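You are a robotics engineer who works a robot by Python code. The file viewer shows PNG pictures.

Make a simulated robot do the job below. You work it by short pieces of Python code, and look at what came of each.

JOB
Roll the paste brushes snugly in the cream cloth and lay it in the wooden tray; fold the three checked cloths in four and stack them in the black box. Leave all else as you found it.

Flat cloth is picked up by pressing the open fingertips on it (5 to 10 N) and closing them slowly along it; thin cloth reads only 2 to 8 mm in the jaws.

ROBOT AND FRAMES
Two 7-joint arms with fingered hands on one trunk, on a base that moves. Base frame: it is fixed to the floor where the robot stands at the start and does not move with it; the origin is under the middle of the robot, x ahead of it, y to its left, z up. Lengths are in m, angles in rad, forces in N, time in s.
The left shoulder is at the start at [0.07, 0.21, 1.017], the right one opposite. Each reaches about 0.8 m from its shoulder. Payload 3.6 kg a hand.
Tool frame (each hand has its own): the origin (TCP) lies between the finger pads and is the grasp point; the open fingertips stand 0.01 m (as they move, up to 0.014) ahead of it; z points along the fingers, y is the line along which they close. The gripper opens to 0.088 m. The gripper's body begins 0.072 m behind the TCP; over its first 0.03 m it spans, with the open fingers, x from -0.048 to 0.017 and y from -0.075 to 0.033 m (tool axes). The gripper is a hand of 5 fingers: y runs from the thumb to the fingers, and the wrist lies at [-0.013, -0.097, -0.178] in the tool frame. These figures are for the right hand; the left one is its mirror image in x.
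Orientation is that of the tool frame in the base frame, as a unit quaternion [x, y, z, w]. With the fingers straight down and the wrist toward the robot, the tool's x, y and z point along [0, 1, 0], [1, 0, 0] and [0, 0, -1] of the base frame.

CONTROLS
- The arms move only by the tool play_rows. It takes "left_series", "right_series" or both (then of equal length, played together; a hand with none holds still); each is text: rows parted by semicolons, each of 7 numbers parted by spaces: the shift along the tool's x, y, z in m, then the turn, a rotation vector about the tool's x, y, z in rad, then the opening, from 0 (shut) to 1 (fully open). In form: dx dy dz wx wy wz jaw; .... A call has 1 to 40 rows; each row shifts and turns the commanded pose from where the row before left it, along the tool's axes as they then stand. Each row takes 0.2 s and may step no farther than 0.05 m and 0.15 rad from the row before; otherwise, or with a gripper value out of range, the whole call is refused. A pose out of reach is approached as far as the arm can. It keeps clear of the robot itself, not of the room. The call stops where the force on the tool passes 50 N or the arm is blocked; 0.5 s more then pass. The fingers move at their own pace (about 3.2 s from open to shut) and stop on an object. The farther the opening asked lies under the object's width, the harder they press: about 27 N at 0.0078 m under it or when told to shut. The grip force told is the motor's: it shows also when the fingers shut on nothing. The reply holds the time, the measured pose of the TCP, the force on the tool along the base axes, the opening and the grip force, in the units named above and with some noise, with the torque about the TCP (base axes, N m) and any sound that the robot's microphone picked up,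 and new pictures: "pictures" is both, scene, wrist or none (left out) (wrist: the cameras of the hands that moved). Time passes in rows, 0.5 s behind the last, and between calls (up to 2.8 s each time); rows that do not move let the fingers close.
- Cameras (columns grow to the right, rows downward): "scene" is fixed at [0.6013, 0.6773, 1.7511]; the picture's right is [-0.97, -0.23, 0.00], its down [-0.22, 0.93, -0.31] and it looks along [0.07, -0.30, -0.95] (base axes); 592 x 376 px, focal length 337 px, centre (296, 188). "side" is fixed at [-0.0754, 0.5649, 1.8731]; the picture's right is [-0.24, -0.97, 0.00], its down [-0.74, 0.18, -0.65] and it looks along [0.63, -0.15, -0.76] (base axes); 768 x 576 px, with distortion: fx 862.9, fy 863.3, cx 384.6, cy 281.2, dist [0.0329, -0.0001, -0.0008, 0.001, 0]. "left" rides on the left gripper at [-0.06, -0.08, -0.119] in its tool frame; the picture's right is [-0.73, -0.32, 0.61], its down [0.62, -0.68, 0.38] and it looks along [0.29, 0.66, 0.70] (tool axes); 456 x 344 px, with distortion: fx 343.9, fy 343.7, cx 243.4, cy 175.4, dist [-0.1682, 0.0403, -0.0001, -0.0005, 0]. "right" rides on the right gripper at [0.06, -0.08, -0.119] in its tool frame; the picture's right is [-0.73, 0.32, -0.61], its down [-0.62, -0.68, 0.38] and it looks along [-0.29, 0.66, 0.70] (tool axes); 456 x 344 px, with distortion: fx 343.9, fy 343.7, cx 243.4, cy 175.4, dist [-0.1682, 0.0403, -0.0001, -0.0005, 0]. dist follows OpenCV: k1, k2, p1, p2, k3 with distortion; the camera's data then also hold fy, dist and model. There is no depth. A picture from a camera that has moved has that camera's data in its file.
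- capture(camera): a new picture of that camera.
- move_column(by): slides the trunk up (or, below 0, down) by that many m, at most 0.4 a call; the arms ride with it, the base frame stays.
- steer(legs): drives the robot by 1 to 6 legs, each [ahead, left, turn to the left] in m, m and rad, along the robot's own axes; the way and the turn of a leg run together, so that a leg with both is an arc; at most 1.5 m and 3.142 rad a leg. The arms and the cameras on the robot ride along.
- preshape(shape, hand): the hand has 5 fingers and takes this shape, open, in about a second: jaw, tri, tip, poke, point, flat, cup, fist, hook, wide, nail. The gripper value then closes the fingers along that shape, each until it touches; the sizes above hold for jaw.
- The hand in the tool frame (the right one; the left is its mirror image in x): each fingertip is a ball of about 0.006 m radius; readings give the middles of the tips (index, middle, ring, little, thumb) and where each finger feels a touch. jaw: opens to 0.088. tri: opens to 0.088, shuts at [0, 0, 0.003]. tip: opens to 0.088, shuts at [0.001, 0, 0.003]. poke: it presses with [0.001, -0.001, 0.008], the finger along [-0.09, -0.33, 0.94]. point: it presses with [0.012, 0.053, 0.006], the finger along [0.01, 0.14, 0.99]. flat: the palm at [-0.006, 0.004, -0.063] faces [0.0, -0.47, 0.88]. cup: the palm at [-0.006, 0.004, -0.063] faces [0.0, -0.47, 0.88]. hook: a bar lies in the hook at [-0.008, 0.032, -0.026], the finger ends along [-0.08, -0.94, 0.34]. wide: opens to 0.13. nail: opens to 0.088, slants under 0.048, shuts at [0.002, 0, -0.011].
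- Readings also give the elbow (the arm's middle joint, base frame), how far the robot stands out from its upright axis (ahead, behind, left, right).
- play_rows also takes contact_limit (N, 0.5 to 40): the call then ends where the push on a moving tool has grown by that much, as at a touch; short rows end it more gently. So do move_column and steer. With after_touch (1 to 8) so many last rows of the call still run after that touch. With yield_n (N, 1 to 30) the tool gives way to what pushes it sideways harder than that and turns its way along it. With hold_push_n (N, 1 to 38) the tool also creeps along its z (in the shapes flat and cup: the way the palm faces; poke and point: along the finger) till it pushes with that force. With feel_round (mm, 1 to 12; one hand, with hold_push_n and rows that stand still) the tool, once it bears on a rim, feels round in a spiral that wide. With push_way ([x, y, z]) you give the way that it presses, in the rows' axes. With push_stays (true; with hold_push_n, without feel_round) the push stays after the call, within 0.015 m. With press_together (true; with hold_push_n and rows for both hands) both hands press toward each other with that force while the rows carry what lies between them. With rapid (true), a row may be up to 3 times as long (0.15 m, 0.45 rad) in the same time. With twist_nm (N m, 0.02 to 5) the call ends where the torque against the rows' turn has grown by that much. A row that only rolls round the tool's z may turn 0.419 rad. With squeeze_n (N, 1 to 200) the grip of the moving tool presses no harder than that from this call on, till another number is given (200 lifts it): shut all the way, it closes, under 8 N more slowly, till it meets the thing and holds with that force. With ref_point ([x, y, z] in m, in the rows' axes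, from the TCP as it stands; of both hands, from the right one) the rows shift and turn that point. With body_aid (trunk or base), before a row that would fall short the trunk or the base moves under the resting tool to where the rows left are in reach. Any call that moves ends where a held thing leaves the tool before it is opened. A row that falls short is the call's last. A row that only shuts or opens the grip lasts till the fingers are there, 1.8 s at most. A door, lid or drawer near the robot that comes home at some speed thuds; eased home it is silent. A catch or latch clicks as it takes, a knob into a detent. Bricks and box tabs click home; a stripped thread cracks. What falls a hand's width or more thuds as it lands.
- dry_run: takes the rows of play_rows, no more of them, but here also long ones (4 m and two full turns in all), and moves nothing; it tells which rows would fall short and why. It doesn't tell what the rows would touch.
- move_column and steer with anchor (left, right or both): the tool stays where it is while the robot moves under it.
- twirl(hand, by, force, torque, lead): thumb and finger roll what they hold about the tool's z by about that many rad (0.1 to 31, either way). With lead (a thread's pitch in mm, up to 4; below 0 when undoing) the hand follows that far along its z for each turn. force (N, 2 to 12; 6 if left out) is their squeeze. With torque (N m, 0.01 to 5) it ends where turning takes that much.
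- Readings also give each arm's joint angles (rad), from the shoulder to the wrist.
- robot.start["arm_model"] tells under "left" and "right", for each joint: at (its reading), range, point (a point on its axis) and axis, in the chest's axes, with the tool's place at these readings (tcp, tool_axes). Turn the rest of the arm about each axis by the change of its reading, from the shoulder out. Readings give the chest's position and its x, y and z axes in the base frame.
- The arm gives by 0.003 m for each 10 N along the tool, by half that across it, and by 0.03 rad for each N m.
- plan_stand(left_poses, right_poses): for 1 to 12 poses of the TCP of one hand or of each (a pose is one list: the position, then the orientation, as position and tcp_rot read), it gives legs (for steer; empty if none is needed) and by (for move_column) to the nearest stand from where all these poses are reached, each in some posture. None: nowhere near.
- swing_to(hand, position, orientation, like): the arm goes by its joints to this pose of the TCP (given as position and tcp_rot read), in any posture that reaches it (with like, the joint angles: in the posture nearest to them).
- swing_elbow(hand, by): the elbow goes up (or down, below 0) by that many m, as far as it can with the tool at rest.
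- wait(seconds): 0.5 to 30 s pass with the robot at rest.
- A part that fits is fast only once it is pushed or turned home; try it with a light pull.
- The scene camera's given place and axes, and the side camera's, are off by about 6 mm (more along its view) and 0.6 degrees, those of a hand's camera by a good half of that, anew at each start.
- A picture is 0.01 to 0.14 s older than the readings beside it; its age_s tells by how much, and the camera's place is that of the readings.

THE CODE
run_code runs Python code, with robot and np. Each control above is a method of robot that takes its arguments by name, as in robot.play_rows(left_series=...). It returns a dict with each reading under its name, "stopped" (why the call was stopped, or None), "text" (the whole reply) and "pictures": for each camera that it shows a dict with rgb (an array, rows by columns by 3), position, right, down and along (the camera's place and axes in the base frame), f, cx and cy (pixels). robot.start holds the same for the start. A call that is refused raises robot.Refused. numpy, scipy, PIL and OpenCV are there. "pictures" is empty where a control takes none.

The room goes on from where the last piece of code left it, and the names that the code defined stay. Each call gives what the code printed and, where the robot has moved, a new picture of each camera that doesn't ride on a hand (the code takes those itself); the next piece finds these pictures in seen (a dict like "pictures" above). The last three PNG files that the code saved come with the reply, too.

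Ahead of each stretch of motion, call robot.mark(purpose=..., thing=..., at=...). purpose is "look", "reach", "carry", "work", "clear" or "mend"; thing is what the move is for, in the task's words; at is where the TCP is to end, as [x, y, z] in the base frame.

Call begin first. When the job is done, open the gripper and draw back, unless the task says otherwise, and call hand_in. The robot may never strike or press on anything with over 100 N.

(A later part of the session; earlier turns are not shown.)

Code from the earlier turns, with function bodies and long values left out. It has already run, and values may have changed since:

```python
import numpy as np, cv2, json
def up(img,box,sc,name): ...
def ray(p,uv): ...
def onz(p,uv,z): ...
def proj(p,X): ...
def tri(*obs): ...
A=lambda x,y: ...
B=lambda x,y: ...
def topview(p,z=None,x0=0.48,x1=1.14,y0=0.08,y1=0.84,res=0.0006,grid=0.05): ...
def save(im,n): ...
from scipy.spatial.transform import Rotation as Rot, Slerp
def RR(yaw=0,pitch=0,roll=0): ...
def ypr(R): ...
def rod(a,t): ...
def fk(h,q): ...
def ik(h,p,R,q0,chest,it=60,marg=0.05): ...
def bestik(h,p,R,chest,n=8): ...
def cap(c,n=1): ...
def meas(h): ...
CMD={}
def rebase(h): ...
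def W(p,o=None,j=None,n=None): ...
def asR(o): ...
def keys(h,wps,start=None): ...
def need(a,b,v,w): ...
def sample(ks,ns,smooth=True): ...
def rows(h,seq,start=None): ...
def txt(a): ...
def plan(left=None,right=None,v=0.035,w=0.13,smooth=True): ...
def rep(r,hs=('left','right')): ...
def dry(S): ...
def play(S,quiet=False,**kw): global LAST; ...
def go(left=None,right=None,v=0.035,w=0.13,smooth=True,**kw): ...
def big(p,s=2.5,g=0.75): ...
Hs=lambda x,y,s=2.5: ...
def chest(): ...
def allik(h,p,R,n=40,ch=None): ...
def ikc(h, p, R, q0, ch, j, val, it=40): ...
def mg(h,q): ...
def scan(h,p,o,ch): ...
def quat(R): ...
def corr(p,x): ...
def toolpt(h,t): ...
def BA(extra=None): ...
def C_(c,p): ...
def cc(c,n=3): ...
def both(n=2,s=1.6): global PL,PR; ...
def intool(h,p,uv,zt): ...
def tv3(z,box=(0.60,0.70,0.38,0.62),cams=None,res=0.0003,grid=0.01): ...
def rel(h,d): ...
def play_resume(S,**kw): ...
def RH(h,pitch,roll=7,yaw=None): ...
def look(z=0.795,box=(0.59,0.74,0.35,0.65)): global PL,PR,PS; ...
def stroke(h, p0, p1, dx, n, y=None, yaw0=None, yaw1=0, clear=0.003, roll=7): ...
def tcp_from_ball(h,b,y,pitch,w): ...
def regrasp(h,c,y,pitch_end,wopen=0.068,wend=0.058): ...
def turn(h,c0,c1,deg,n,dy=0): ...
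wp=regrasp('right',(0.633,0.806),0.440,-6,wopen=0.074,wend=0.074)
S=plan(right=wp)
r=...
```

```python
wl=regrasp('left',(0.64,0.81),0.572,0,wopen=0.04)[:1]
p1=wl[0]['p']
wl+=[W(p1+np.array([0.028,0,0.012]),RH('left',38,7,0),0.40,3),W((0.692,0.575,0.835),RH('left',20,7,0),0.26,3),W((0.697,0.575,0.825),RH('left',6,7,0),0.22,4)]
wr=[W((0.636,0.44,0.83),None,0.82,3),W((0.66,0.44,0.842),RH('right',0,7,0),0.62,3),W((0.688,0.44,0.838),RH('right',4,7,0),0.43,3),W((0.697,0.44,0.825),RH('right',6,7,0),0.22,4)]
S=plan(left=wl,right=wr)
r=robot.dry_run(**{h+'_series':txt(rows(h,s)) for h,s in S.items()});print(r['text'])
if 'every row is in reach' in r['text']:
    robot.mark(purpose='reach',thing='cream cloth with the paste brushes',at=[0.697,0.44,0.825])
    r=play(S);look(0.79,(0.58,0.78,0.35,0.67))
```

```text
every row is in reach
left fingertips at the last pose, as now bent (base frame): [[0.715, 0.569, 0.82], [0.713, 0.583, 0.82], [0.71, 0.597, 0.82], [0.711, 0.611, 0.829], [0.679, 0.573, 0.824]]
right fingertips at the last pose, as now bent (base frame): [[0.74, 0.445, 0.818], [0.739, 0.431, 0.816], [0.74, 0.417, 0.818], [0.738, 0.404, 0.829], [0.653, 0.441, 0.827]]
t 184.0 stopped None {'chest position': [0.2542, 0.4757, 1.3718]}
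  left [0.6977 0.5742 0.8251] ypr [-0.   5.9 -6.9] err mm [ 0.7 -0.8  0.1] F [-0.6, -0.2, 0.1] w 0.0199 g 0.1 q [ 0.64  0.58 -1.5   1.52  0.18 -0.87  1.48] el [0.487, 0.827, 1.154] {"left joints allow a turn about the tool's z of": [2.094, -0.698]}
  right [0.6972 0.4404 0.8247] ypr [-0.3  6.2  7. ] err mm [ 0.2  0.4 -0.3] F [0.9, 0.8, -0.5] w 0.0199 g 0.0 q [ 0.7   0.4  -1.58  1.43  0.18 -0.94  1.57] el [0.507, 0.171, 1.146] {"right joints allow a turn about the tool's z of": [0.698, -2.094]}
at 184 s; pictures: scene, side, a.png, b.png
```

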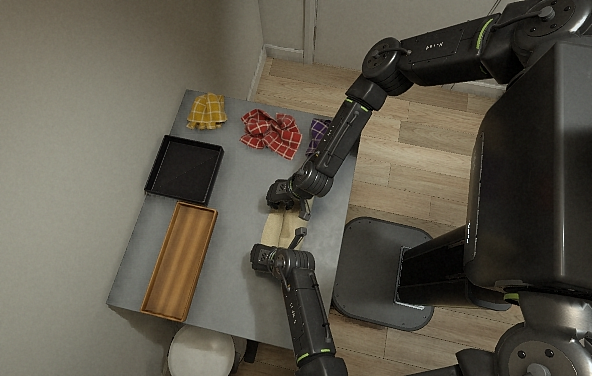

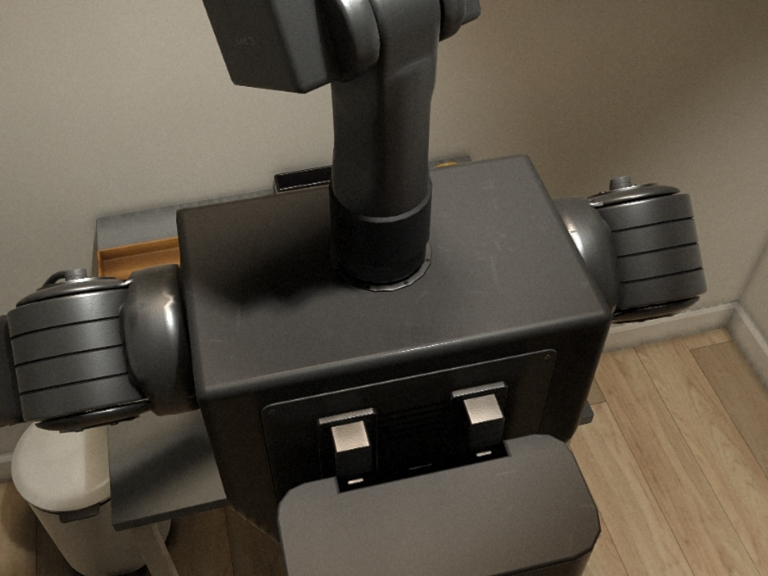

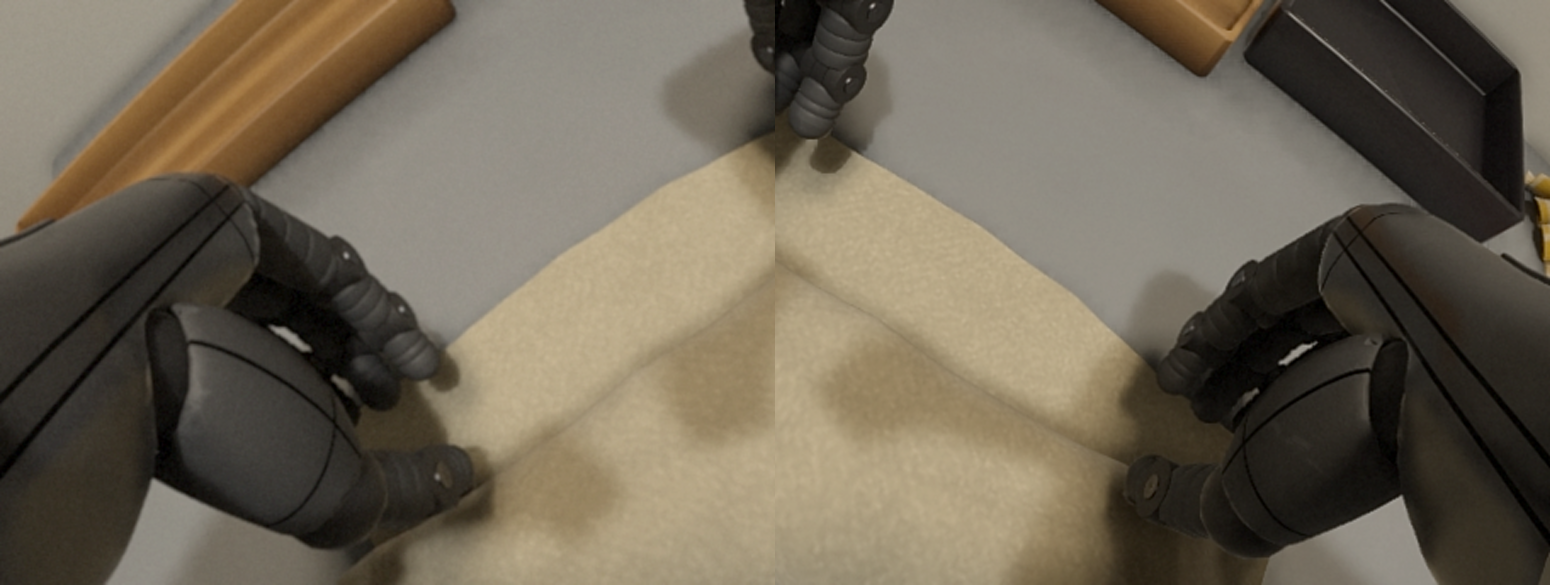

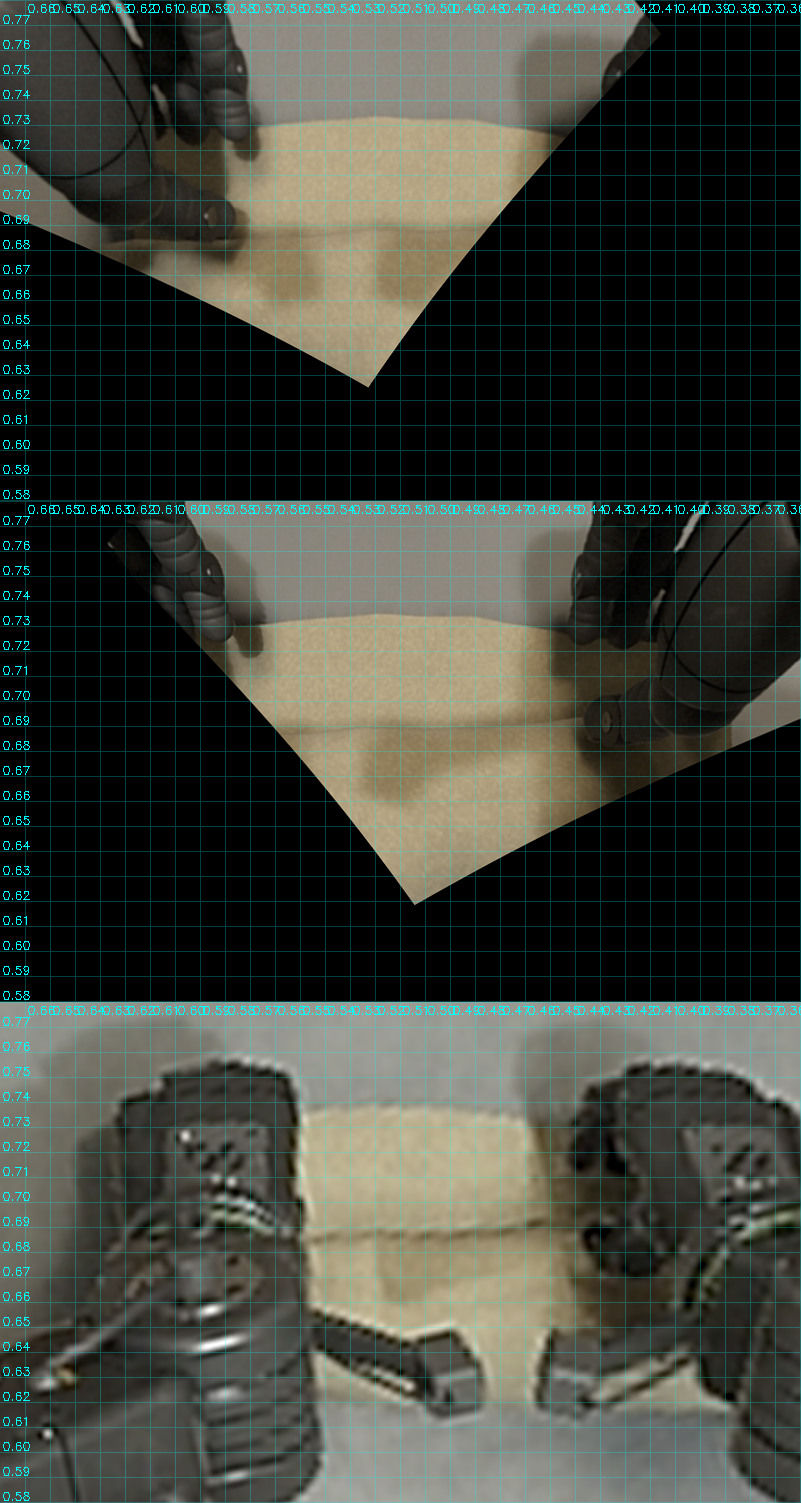

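```python
robot.mark(purpose='mend',thing='cream cloth with the paste brushes',at=[0.636,0.44,0.82])
r=go(left=[W((0.67,0.567,0.832),RH('left',-3,7,0),0.38,3),W((0.634,0.564,0.822),RH('left',-11,7,0),0.52,3)],right=[W((0.67,0.438,0.832),RH('right',-3,7,0),0.38,3),W((0.637,0.436,0.822),RH('right',-11,7,0),0.52,3)])
look(0.793,(0.58,0.76,0.35,0.67))
def enh(p,s=2.2):
    g=cv2.cvtColor(p['rgb'],cv2.COLOR_RGB2GRAY);g=cv2.GaussianBlur(g,(0,0),1.2);g=cv2.createCLAHE(6,(4,4)).apply(g);return cv2.resize(g,None,fx=s,fy=s,interpolation=cv2.INTER_CUBIC)
save(np.hstack([enh(cc('left',4),1.7),enh(cc('right',4),1.7)]),'c.png')
```

```text
t 185.9 stopped None {'chest position': [0.2533, 0.4756, 1.3718]}
  left [0.6349 0.5637 0.8221] ypr [ -0.1 -10.8  -6.8] err mm [ 0.9 -0.3  0.1] F [1.2, 0.5, -0.4] w 0.0441 g 0.0 q [ 0.36  0.61 -1.47  1.67 -0.5  -0.98  1.81] el [0.42, 0.837, 1.122] {"left joints allow a turn about the tool's z of": [5.76, -1.222]}
  right [0.6379 0.4363 0.8223] ypr [ -0.3 -10.7   6.9] err mm [0.9 0.3 0.3] F [0.8, 0.7, 0.0] w 0.0443 g 0.0 q [ 0.49  0.46 -1.63  1.6  -0.43 -1.09  1.87] el [0.453, 0.152, 1.118] {"right joints allow a turn about the tool's z of": [1.047, -5.76]}
at 186 s; pictures: scene, side, a.png, b.png, c.png
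```

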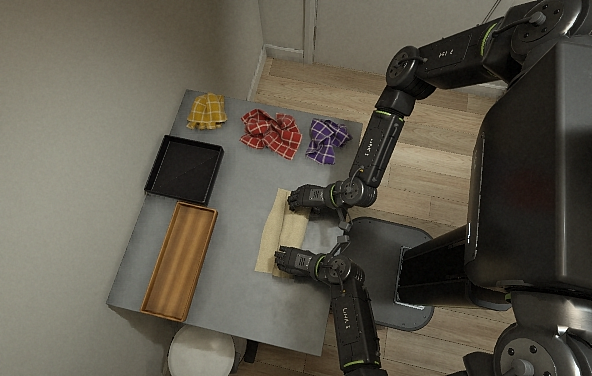

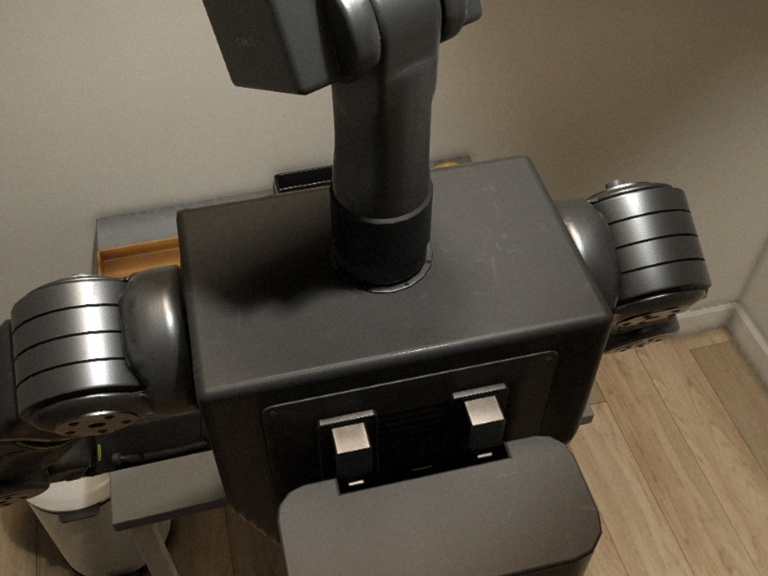

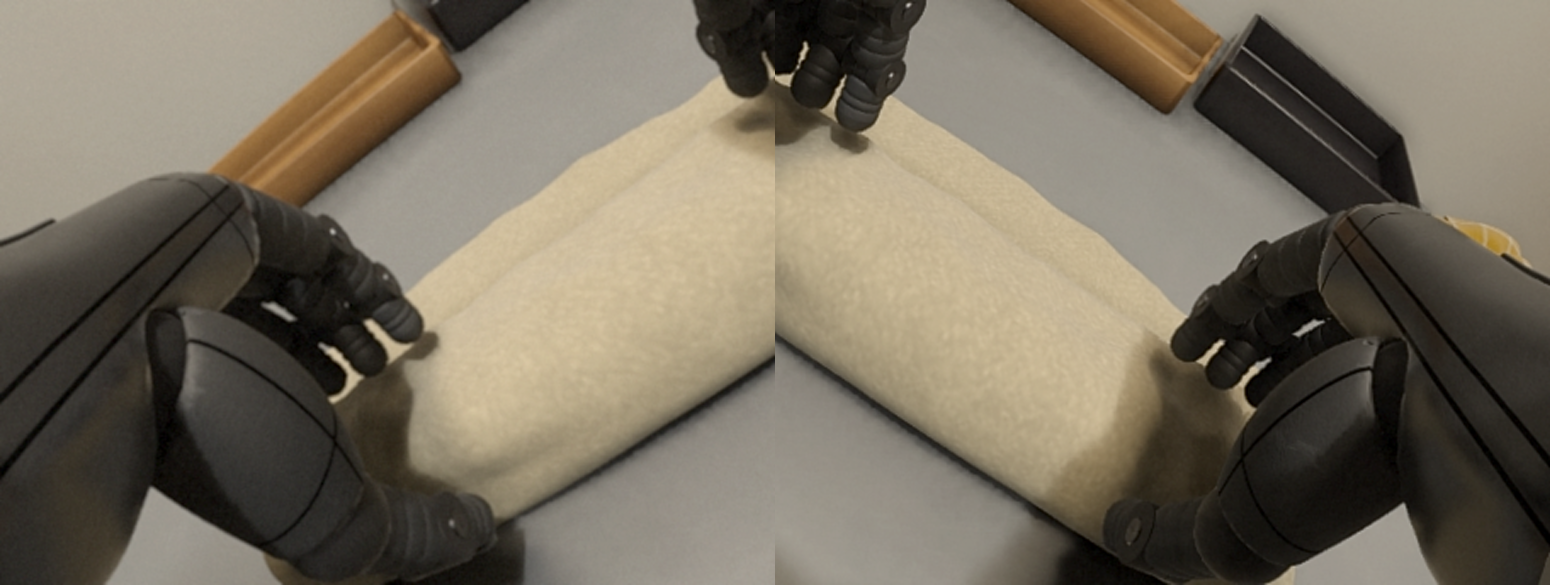

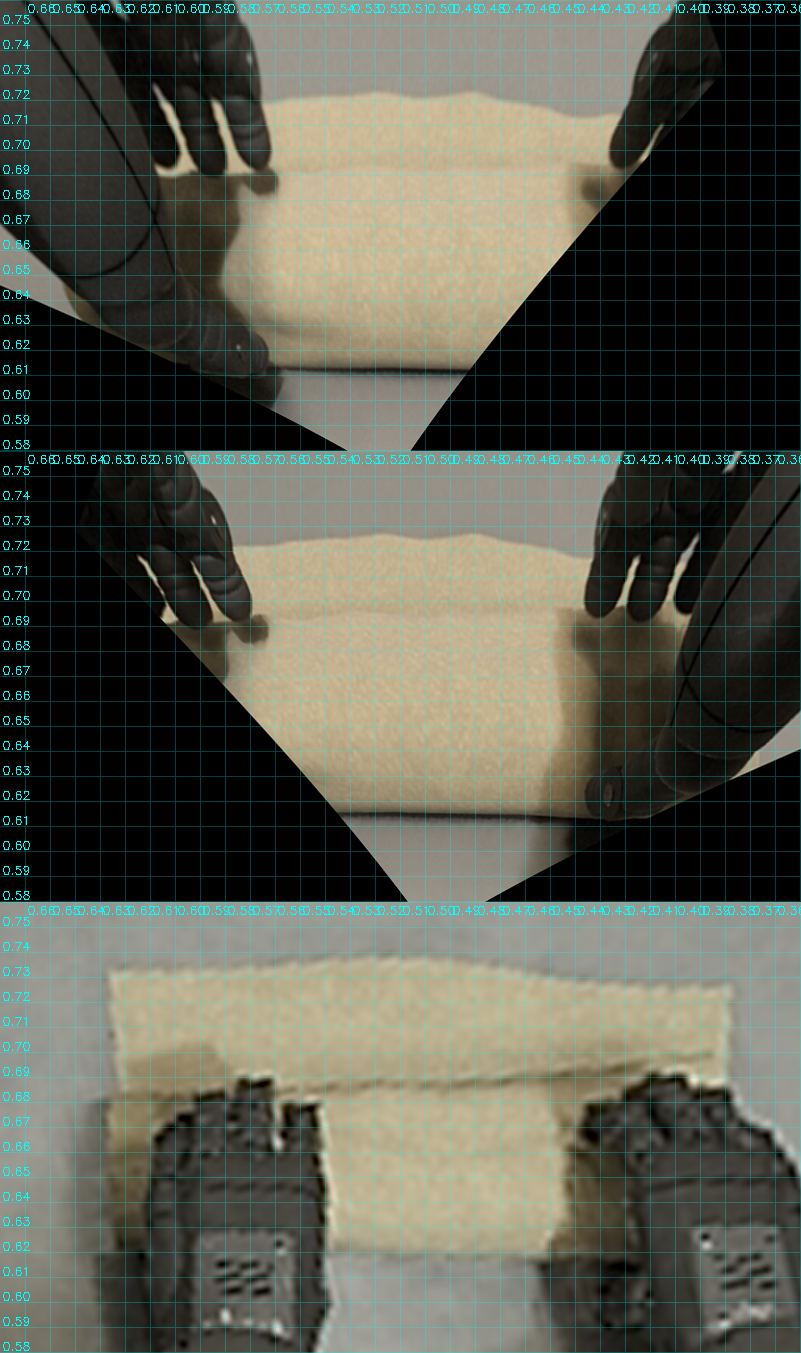

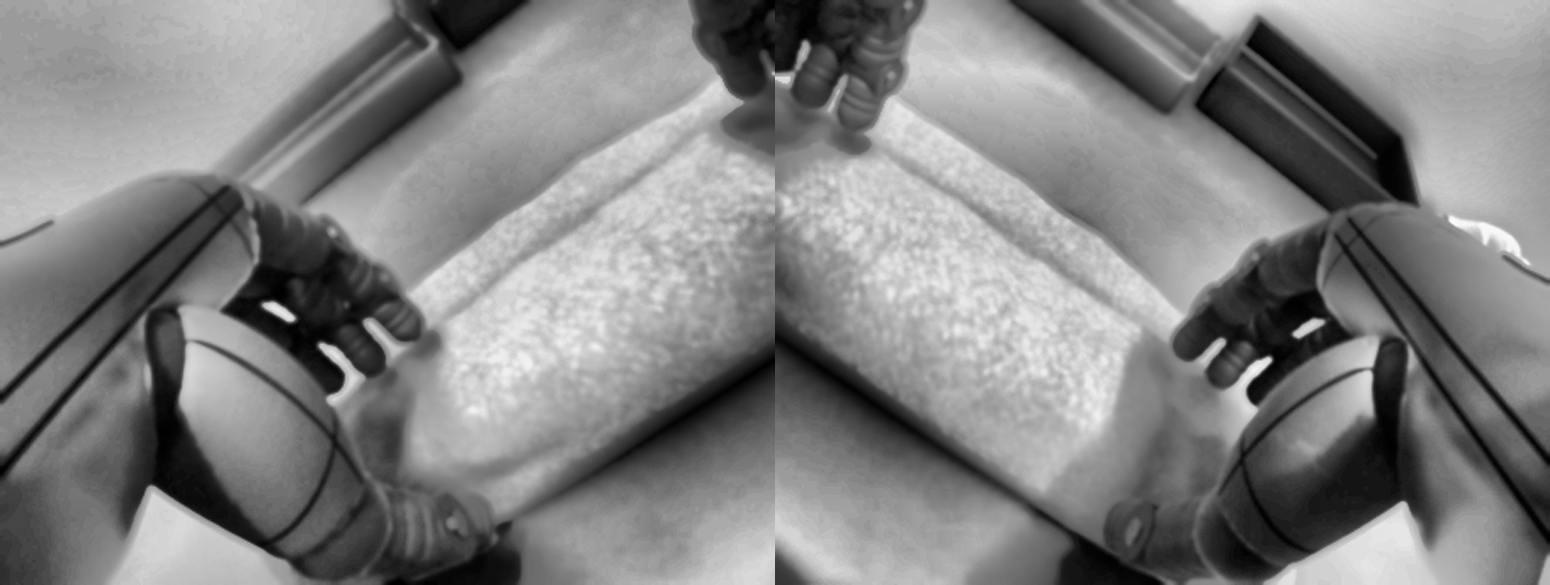

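```python
def sweep(p1,p2,box,zs,res=0.0005,win=(9,21),s1=1.0,s2=5):
    sc_=[]
    for z in zs:
        im=[];ok=True
        for p in(p1,p2):
            t=topview(p,z,*box,res,0);g=t.astype('f4').mean(2);ok=ok&(g>0)
            im.append(cv2.GaussianBlur(g,(0,0),s1)-cv2.GaussianBlur(g,(0,0),s2))
        a,b=im;f=lambda x:cv2.blur(x,(win[1],win[0]))
        n=f(a*b)/np.sqrt(f(a*a)*f(b*b)+1e-3);n[f(ok.astype('f4'))<0.99]=-1;sc_.append(n)
    return np.array(sc_)
import matplotlib;matplotlib.use('Agg');import matplotlib.pyplot as plt
def profile(p1,p2,x0,x1,ys,zs=np.arange(0.775,0.84,0.0007),name='c.png',half=0.012):
    fig,ax=plt.subplots(len(ys),1,figsize=(10,3.2*len(ys)),squeeze=False)
    for a,y in zip(ax[:,0],ys):
        s=sweep(p1,p2,(x0,x1,y-half-0.005,y+half+0.005),zs,win=(7,int(half*2/0.0005)))
        m=s[:,:,s.shape[2]//2];a.imshow(m,origin='lower',extent=[x1,x0,zs[0],zs[-1]],vmin=0.1,vmax=0.9);a.invert_xaxis();a.set_title('y=%.3f'%y);a.grid(alpha=.3)
    plt.tight_layout();plt.savefig(name,dpi=90);plt.close()
QL,QR=cc('left',6),cc('right',6)
profile(QL,QR,0.60,0.74,[0.54,0.505,0.475])
```

```text
Traceback (most recent call last):
  File "code54", line 12, in <module>
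    import matplotlib;matplotlib.use('Agg');import matplotlib.pyplot as plt
    ^^^^^^^^^^^^^^^^^
ModuleNotFoundError: No module named 'matplotlib'
at 186 s; pictures: none, as the robot has not moved
```

```python
def profile(p1,p2,x0,x1,ys,zs=np.arange(0.775,0.84,0.0005),name='c.png',half=0.012,k=4):
    out=[]
    for y in ys:
        s=sweep(p1,p2,(x0,x1,y-half-0.005,y+half+0.005),zs,win=(7,int(half*2/0.0005)))
        m=s[::-1,::-1,s.shape[2]//2];im=cv2.applyColorMap(np.clip((m-0.1)/0.8*255,0,255).astype('u1'),cv2.COLORMAP_VIRIDIS)[:,:,::-1]
        im=np.ascontiguousarray(cv2.resize(im,None,fx=k,fy=k,interpolation=cv2.INTER_NEAREST))
        for x in np.arange(x0,x1,0.01):
            c=int((x-x0)/0.0005*k);cv2.line(im,(c,0),(c,im.shape[0]),(120,120,120),1);cv2.putText(im,'%.2f'%x,(c+2,12),0,.4,(255,255,255),1)
        for z in np.arange(0.78,zs[-1],0.01):
            c=int((zs[-1]-z)/0.0005*k);cv2.line(im,(0,c),(im.shape[1],c),(120,120,120),1);cv2.putText(im,'%.2f'%z,(2,c-2),0,.4,(255,255,255),1)
        cv2.putText(im,'y=%.3f'%y,(60,35),0,.6,(255,255,255),1);out.append(im)
    save(np.vstack(out),name)
QL,QR=cc('left',6),cc('right',6)
profile(QL,QR,0.60,0.74,[0.54,0.505,0.475],zs=np.arange(0.775,0.83,0.0005))
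```

```text
at 186 s; pictures: c.png
```

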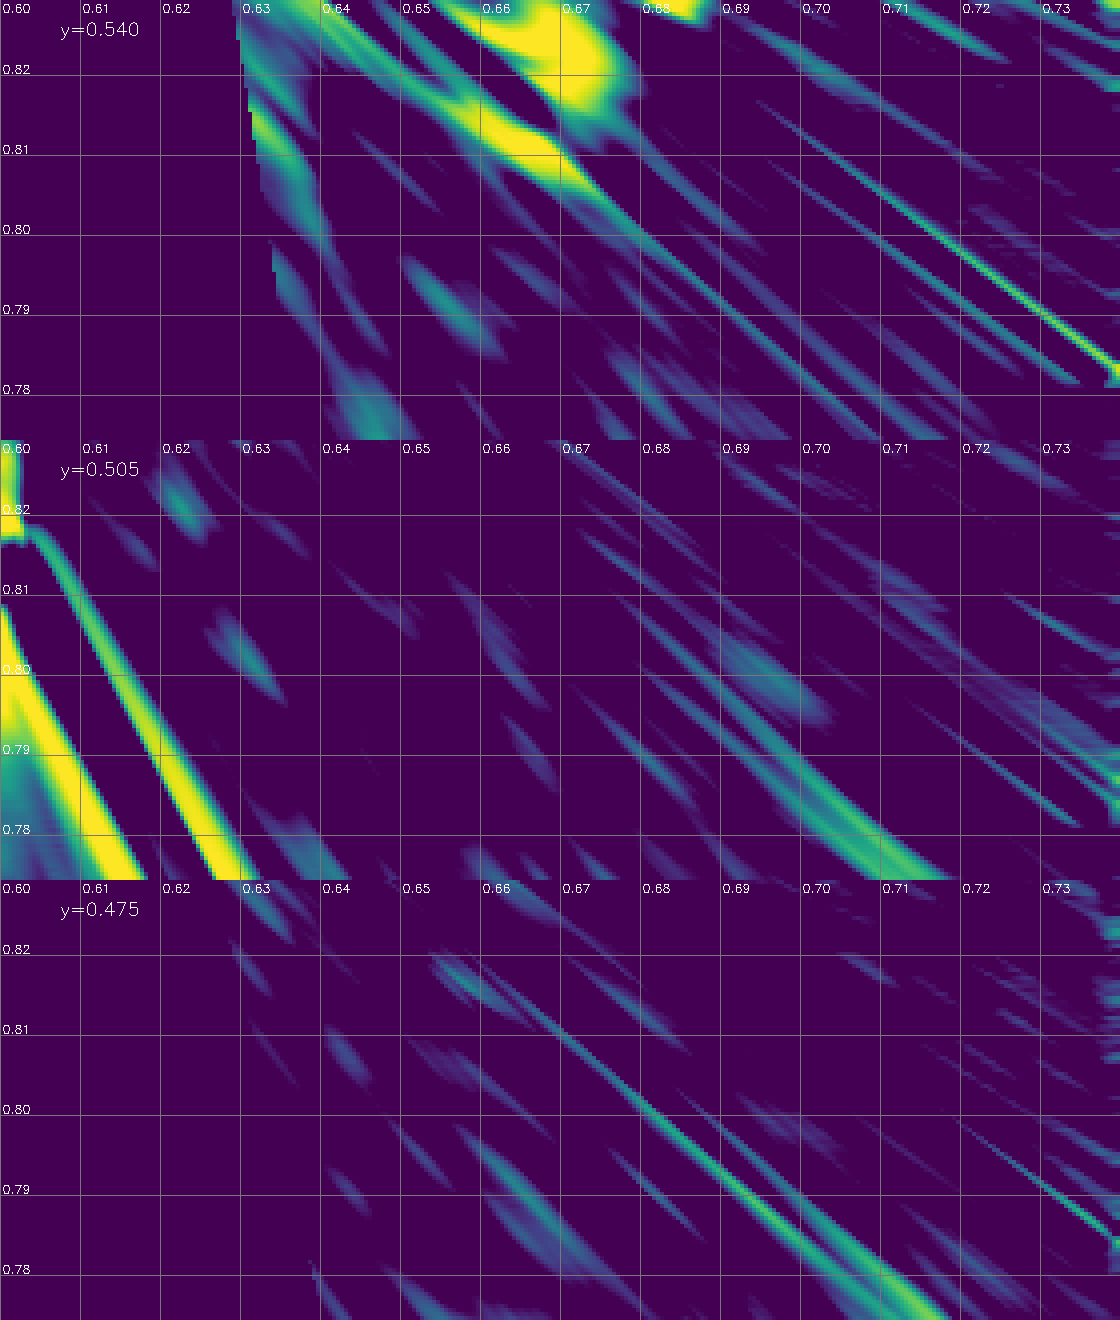

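```python
def shifted(p,d): q=dict(p);q['position']=p['position']+np.array(d);return q
zs=np.arange(0.785,0.82,0.0007)
for dx in np.arange(-0.005,0.0011,0.0005):
    s=sweep(QL,shifted(QR,(dx,0,0)),(0.635,0.68,0.485,0.525),zs,win=(13,25))
    m=s[:,12:-12,20:-20].max(0);print(round(dx,4),m.mean().round(3))
```

```text
-0.005 0.419
-0.0045 0.465
-0.004 0.556
-0.0035 0.72
-0.003 0.889
-0.0025 0.886
-0.002 0.704
-0.0015 0.463
-0.001 0.314
-0.0005 0.241
-0.0 0.211
0.0005 0.223
0.001 0.271
at 186 s; pictures: none, as the robot has not moved
```

```python
profile(shifted(QL,(0.0014,0,0)),shifted(QR,(-0.00135,0,0)),0.60,0.74,[0.54,0.505,0.475],zs=np.arange(0.775,0.83,0.0005))
```

```text
at 186 s; pictures: c.png
```

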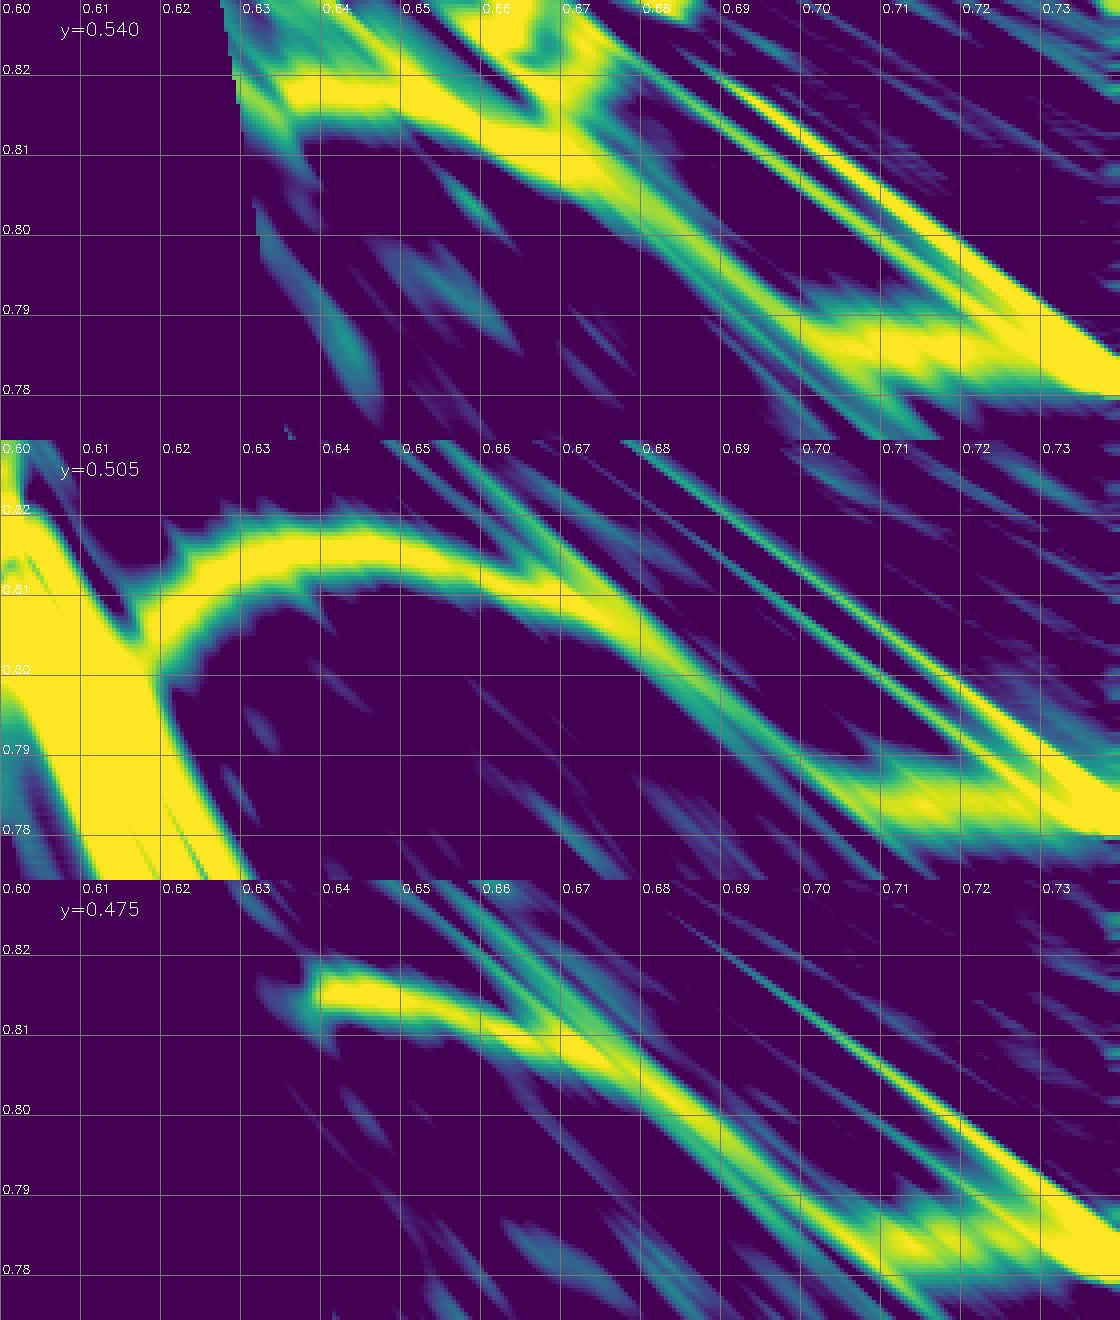

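```python
CAMT={}
for h,p in(('left',QL),('right',QR)):
    P,R=meas(h);CAMT[h]=dict(position=R.T@(p['position']-P),right=R.T@p['right'],down=R.T@p['down'],along=R.T@p['along'],**{k:p[k] for k in('f','fy','cx','cy','dist')})
def camat(h,P,R):
    c=dict(CAMT[h]);c['position']=np.array(P)+R@c['position']
    for k in('right','down','along'):c[k]=R@CAMT[h][k]
    return c
for P,o in[((0.705,0.70,0.82),(-80,-25,0)),((0.71,0.69,0.815),(-75,-30,0)),((0.72,0.70,0.82),(-60,-25,0)),((0.73,0.71,0.82),(-55,-25,-10))]:
    c=camat('left',P,RR(*o));print(P,o,c['position'],proj(c,[(0.62,0.63,0.785),(0.69,0.63,0.785),(0.65,0.63,0.815),(0.65,0.59,0.79)]).round().tolist())
```

```text
(0.705, 0.7, 0.82) (-80, -25, 0) [0.6242 0.8035 0.8909] [[410.0, 116.0], [309.0, 184.0], [334.0, 110.0], [348.0, 112.0]]
(0.71, 0.69, 0.815) (-75, -30, 0) [0.619  0.7916 0.8755] [[440.0, 119.0], [326.0, 188.0], [354.0, 108.0], [374.0, 113.0]]
(0.72, 0.7, 0.82) (-60, -25, 0) [0.6087 0.7697 0.8909] [[502.0, 110.0], [366.0, 163.0], [407.0, 89.0], [429.0, 83.0]]
(0.73, 0.71, 0.82) (-55, -25, -10) [0.6278 0.7846 0.899 ] [[526.0, 133.0], [387.0, 166.0], [443.0, 99.0], [455.0, 100.0]]
at 186 s; pictures: none, as the robot has not moved
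```

```python
S=plan(left=[W((0.66,0.62,0.845),(-25,-15,-5),None,4),W((0.71,0.675,0.815),(-76,-30,0),None,8)])
r=robot.dry_run(**{h+'_series':txt(rows(h,s)) for h,s in S.items()});print(r['text'])
if 'every row is in reach' in r['text']:
    robot.mark(purpose='look',thing='cream cloth with the paste brushes',at=[0.71,0.675,0.815])
    r=play(S);PL=cc('left',5)
    def frontview(p,y,x0,x1,z0=0.77,z1=0.84,res=0.00012,g=0.55):
        X,Z=np.meshgrid(np.arange(x1,x0,-res),np.arange(z1,z0,-res));uv=proj(p,np.stack([X,np.full_like(X,y),Z],-1).reshape(-1,3)).reshape(*X.shape,2).astype('f4')
        im=np.clip(255*(cv2.remap(p['rgb'],uv[...,0],uv[...,1],cv2.INTER_CUBIC)/255.)**g,0,255).astype('u1')
        for x in np.arange(x0,x1,0.01):cv2.putText(im,'|%.2f'%x,(int((x1-x)/res),12),0,.4,(0,255,255),1)
        for z in np.arange(z0,z1,0.01):cv2.putText(im,'_%.2f'%z,(0,int((z1-z)/res)),0,.4,(0,255,255),1)
        return im
    save(big(PL,2.5,0.6),'a.png');save(np.vstack([frontview(PL,0.632,0.60,0.74),frontview(PL,0.595,0.60,0.74)]),'b.png')
```

```text
every row is in reach
left fingertips at the last pose, as now bent (base frame): [[0.712, 0.648, 0.827], [0.727, 0.652, 0.826], [0.739, 0.656, 0.83], [0.751, 0.662, 0.839], [0.705, 0.698, 0.798]]
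t 188.9 stopped None {'chest position': [0.2538, 0.4757, 1.3727]}
  left [0.7106 0.6749 0.8151] ypr [-75.9 -30.2   0.1] err mm [ 0.6 -0.1  0.1] F [1.3, 0.0, -1.6] w 0.0441 g 0.1 q [ 0.49  0.4  -0.62  0.42 -1.    1.26  0.9 ] el [0.48, 0.788, 1.129] {"left joints allow a turn about the tool's z of": [0.0, -1.222]}
at 189 s; pictures: scene, side, a.png, b.png
```

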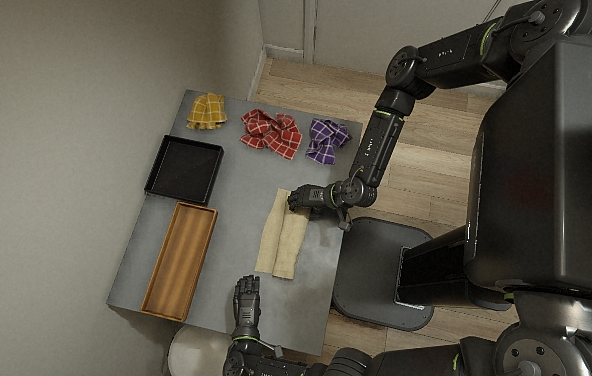

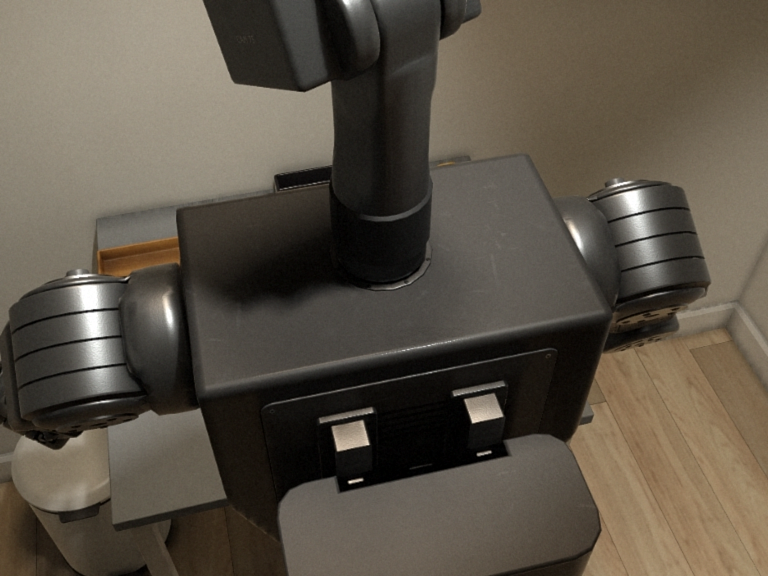

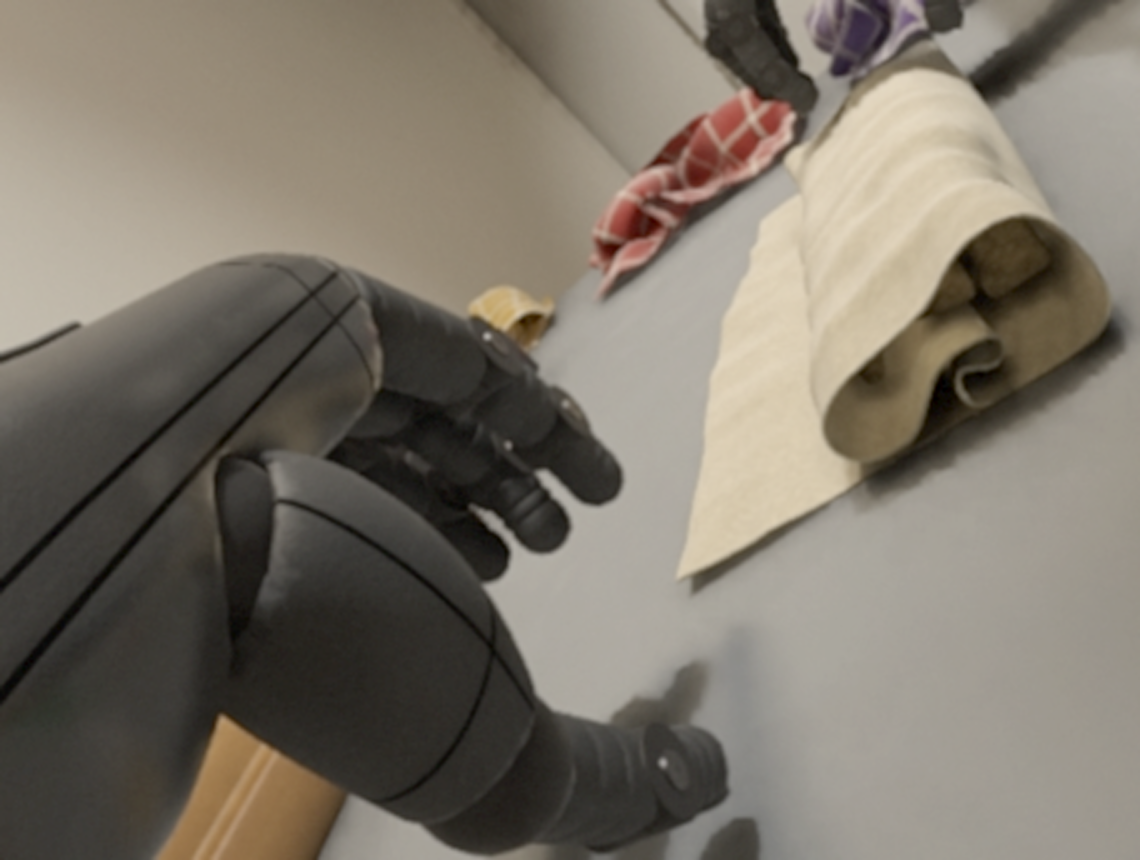

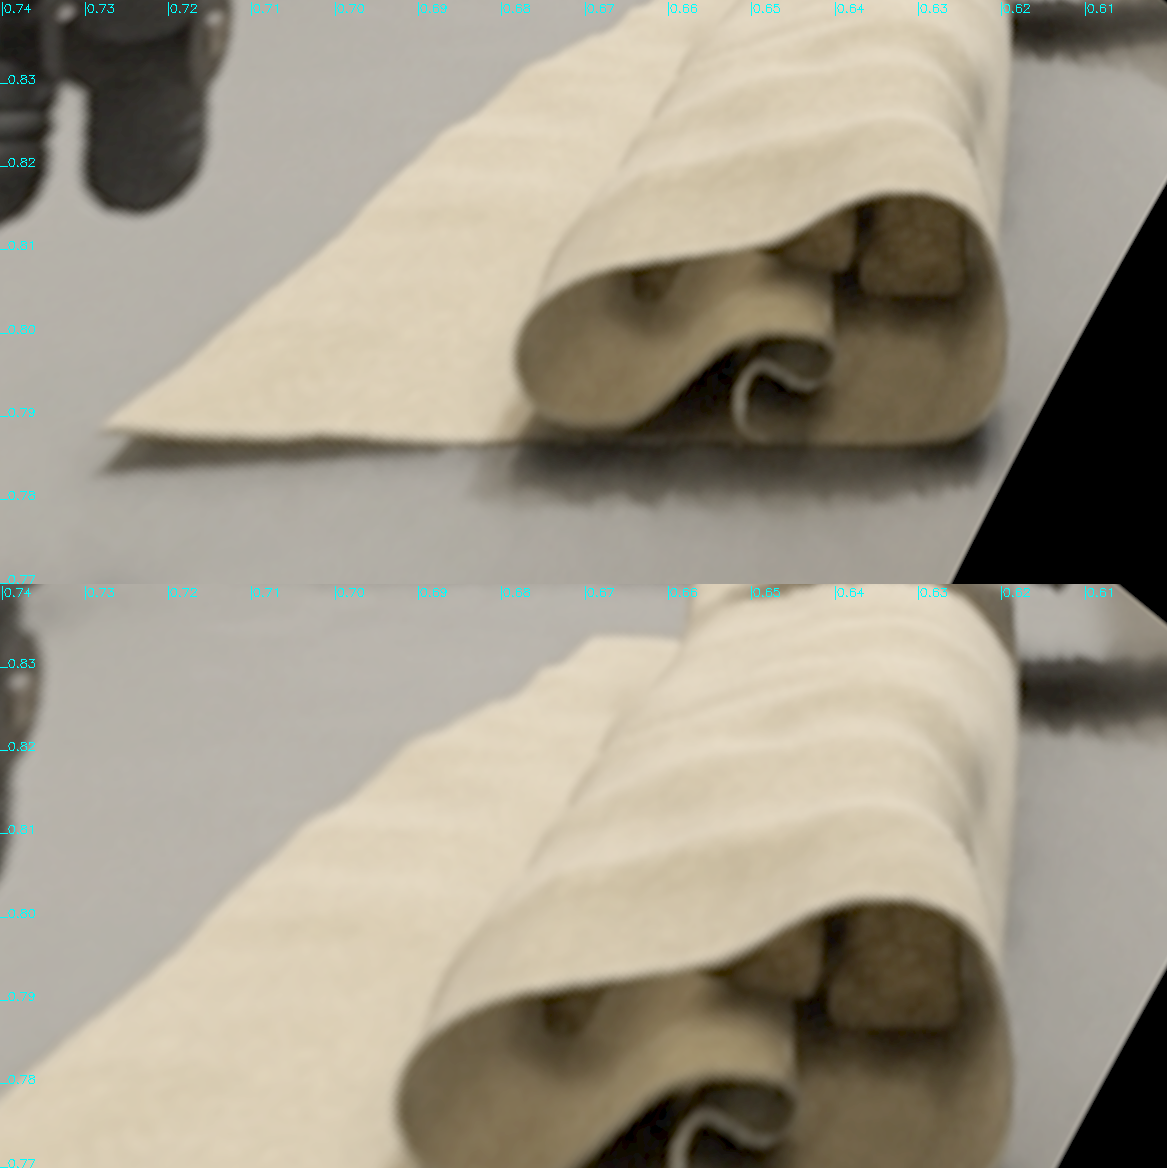

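```python
ims=[cap('left',1)['rgb'].astype('f4') for i in range(12)];m=np.mean(ims,0)
c=m[70:195,320:456];c=np.clip(c/110,0,1)**0.7*255
save(cv2.resize(c.astype('u1'),None,fx=8,fy=8,interpolation=cv2.INTER_CUBIC),'a.png')
```

```text
at 189 s; pictures: a.png
```

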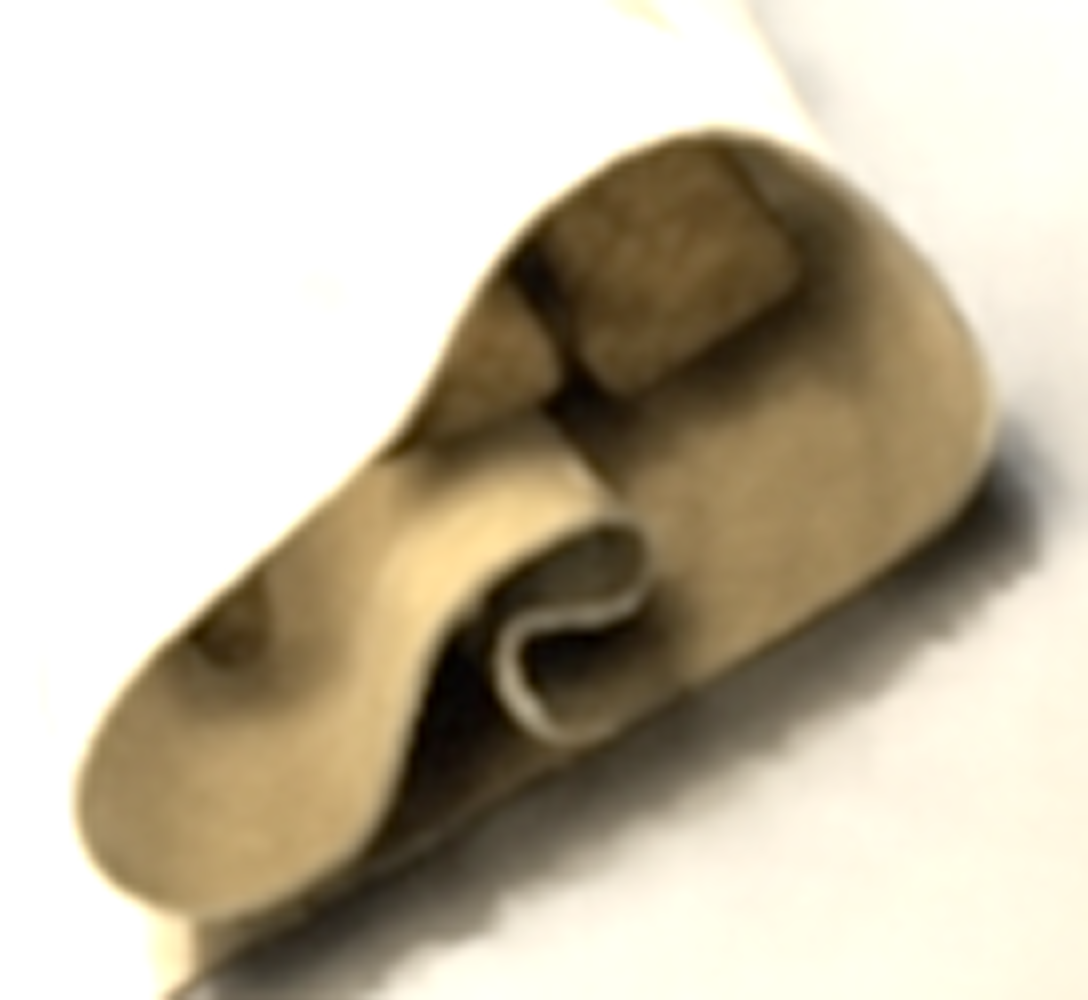

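```python
def tcp2(h,xf,y,zf,pitch,w):
    Q=RH(h,pitch,7,0);ft=np.array([0.009 if h=='left' else -0.009,w/2+0.0065,0.003]);p=np.array([xf,0,zf])-Q@ft;p[1]=y;return p,Q
pl,Ql=tcp2('left',0.718,0.567,0.7895,6,0.010);pr,Qr=tcp2('right',0.718,0.440,0.7895,7,0.008)
print(pl,pr)
S=plan(left=[W((0.712,0.62,0.84),(-28,-8,-5),0.25,8),W(pl+[0.004,0,0.028],Ql,0.115,5),W(pl,None,0.115,5)],
       right=[W((0.685,0.44,0.838),RH('right',0,7,0),0.2,8),W(pr+[0.004,0,0.028],Qr,0.09,5),W(pr,None,0.09,5)])
r=robot.dry_run(**{h+'_series':txt(rows(h,s)) for h,s in S.items()});print(r['text'])
if 'every row is in reach' in r['text']:
    robot.mark(purpose='reach',thing='cream cloth with the paste brushes',at=pr.tolist())
    r=play(S);print(r['left_fingertips'],r['right_fingertips']);look(0.785,(0.58,0.76,0.35,0.67))
```

```text
[0.707  0.567  0.7948] [0.7081 0.44   0.7948]
left hand would fall short: row 11, 12, 13 (row 11: joint 5, 7 at its end (1 is at the shoulder); short by 0.012 m and 0.087 rad; another posture of the arm reaches the last pose; with body_aid the robot looks for a place from which the rows are in reach)
left fingertips at the last pose, as now bent (base frame): [[0.736, 0.561, 0.789], [0.735, 0.576, 0.788], [0.736, 0.59, 0.789], [0.739, 0.604, 0.797], [0.679, 0.566, 0.795]]
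right fingertips at the last pose, as now bent (base frame): [[0.736, 0.445, 0.789], [0.737, 0.431, 0.788], [0.737, 0.417, 0.789], [0.74, 0.403, 0.797], [0.679, 0.44, 0.797]]
at 189 s; pictures: scene, side
```

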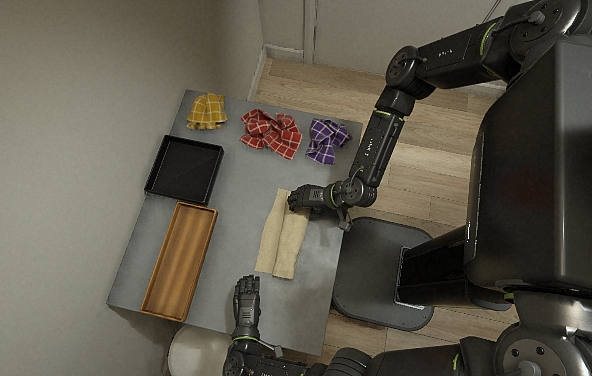

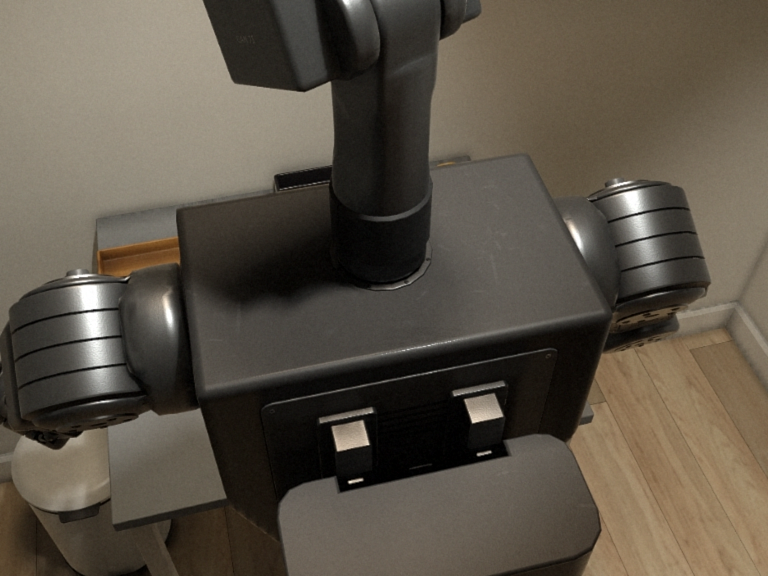

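```python
def isok(S,show=True):
    r=robot.dry_run(**{h+'_series':txt(rows(h,s[:40])) for h,s in S.items()});ok='every row is in reach' in r['text']
    if show and not ok:print('DRY:',r['text'].split('\nleft fingertips')[0].split('\nright fingertips')[0])
    return ok
for mid in[((0.68,0.62,0.845),(-25,-15,-5)),((0.68,0.60,0.845),(-15,-18,-5)),((0.66,0.62,0.845),(-25,-15,-5))]:
    S=plan(left=[W(mid[0],mid[1],0.25,8),W(pl+[0.004,0,0.028],Ql,0.115,6),W(pl,None,0.115,5)],
       right=[W((0.685,0.44,0.838),RH('right',0,7,0),0.2,8),W(pr+[0.004,0,0.028],Qr,0.09,6),W(pr,None,0.09,5)])
    if isok(S):
        robot.mark(purpose='reach',thing='cream cloth with the paste brushes',at=pr.tolist())
        r=play(S);print(r['left_fingertips'],r['right_fingertips']);look(0.785,(0.58,0.76,0.35,0.67));break
```

```text
t 193.3 stopped None {'chest position': [0.2544, 0.4757, 1.372]}
  left [0.7074 0.5671 0.7949] ypr [-0.1  6.  -7.2] err mm [0.4 0.1 0.1] F [-0.4, -0.3, -0.3] w 0.0103 g 0.0 q [ 0.81  0.48 -1.81  1.35  0.18 -0.74  1.74] el [0.524, 0.799, 1.17] {"left joints allow a turn about the tool's z of": [1.745, -1.745]}
  right [0.7081 0.4405 0.7955] ypr [-0.5  7.3  6.7] err mm [0.  0.5 0.7] F [1.1, 1.4, -0.2] w 0.0107 g 0.0 q [ 0.69  0.33 -1.6   1.25  0.21 -0.84  1.55] el [0.51, 0.193, 1.141] {"right joints allow a turn about the tool's z of": [1.396, -1.571]}
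[[-0.0053, 0.0112, 0.0028], [0.0089, 0.0108, 0.0031], [0.023, 0.0121, 0.0003], [0.0351, 0.0131, -0.0114], [0.0008, -0.0119, 0.0031]] [[0.0053, 0.01, 0.0035], [-0.009, 0.0099, 0.0028], [-0.0229, 0.0095, 0.0004], [-0.0364, 0.0115, -0.0102], [-0.0004, -0.0114, 0.002]]
at 193 s; pictures: scene, side, a.png, b.png
```

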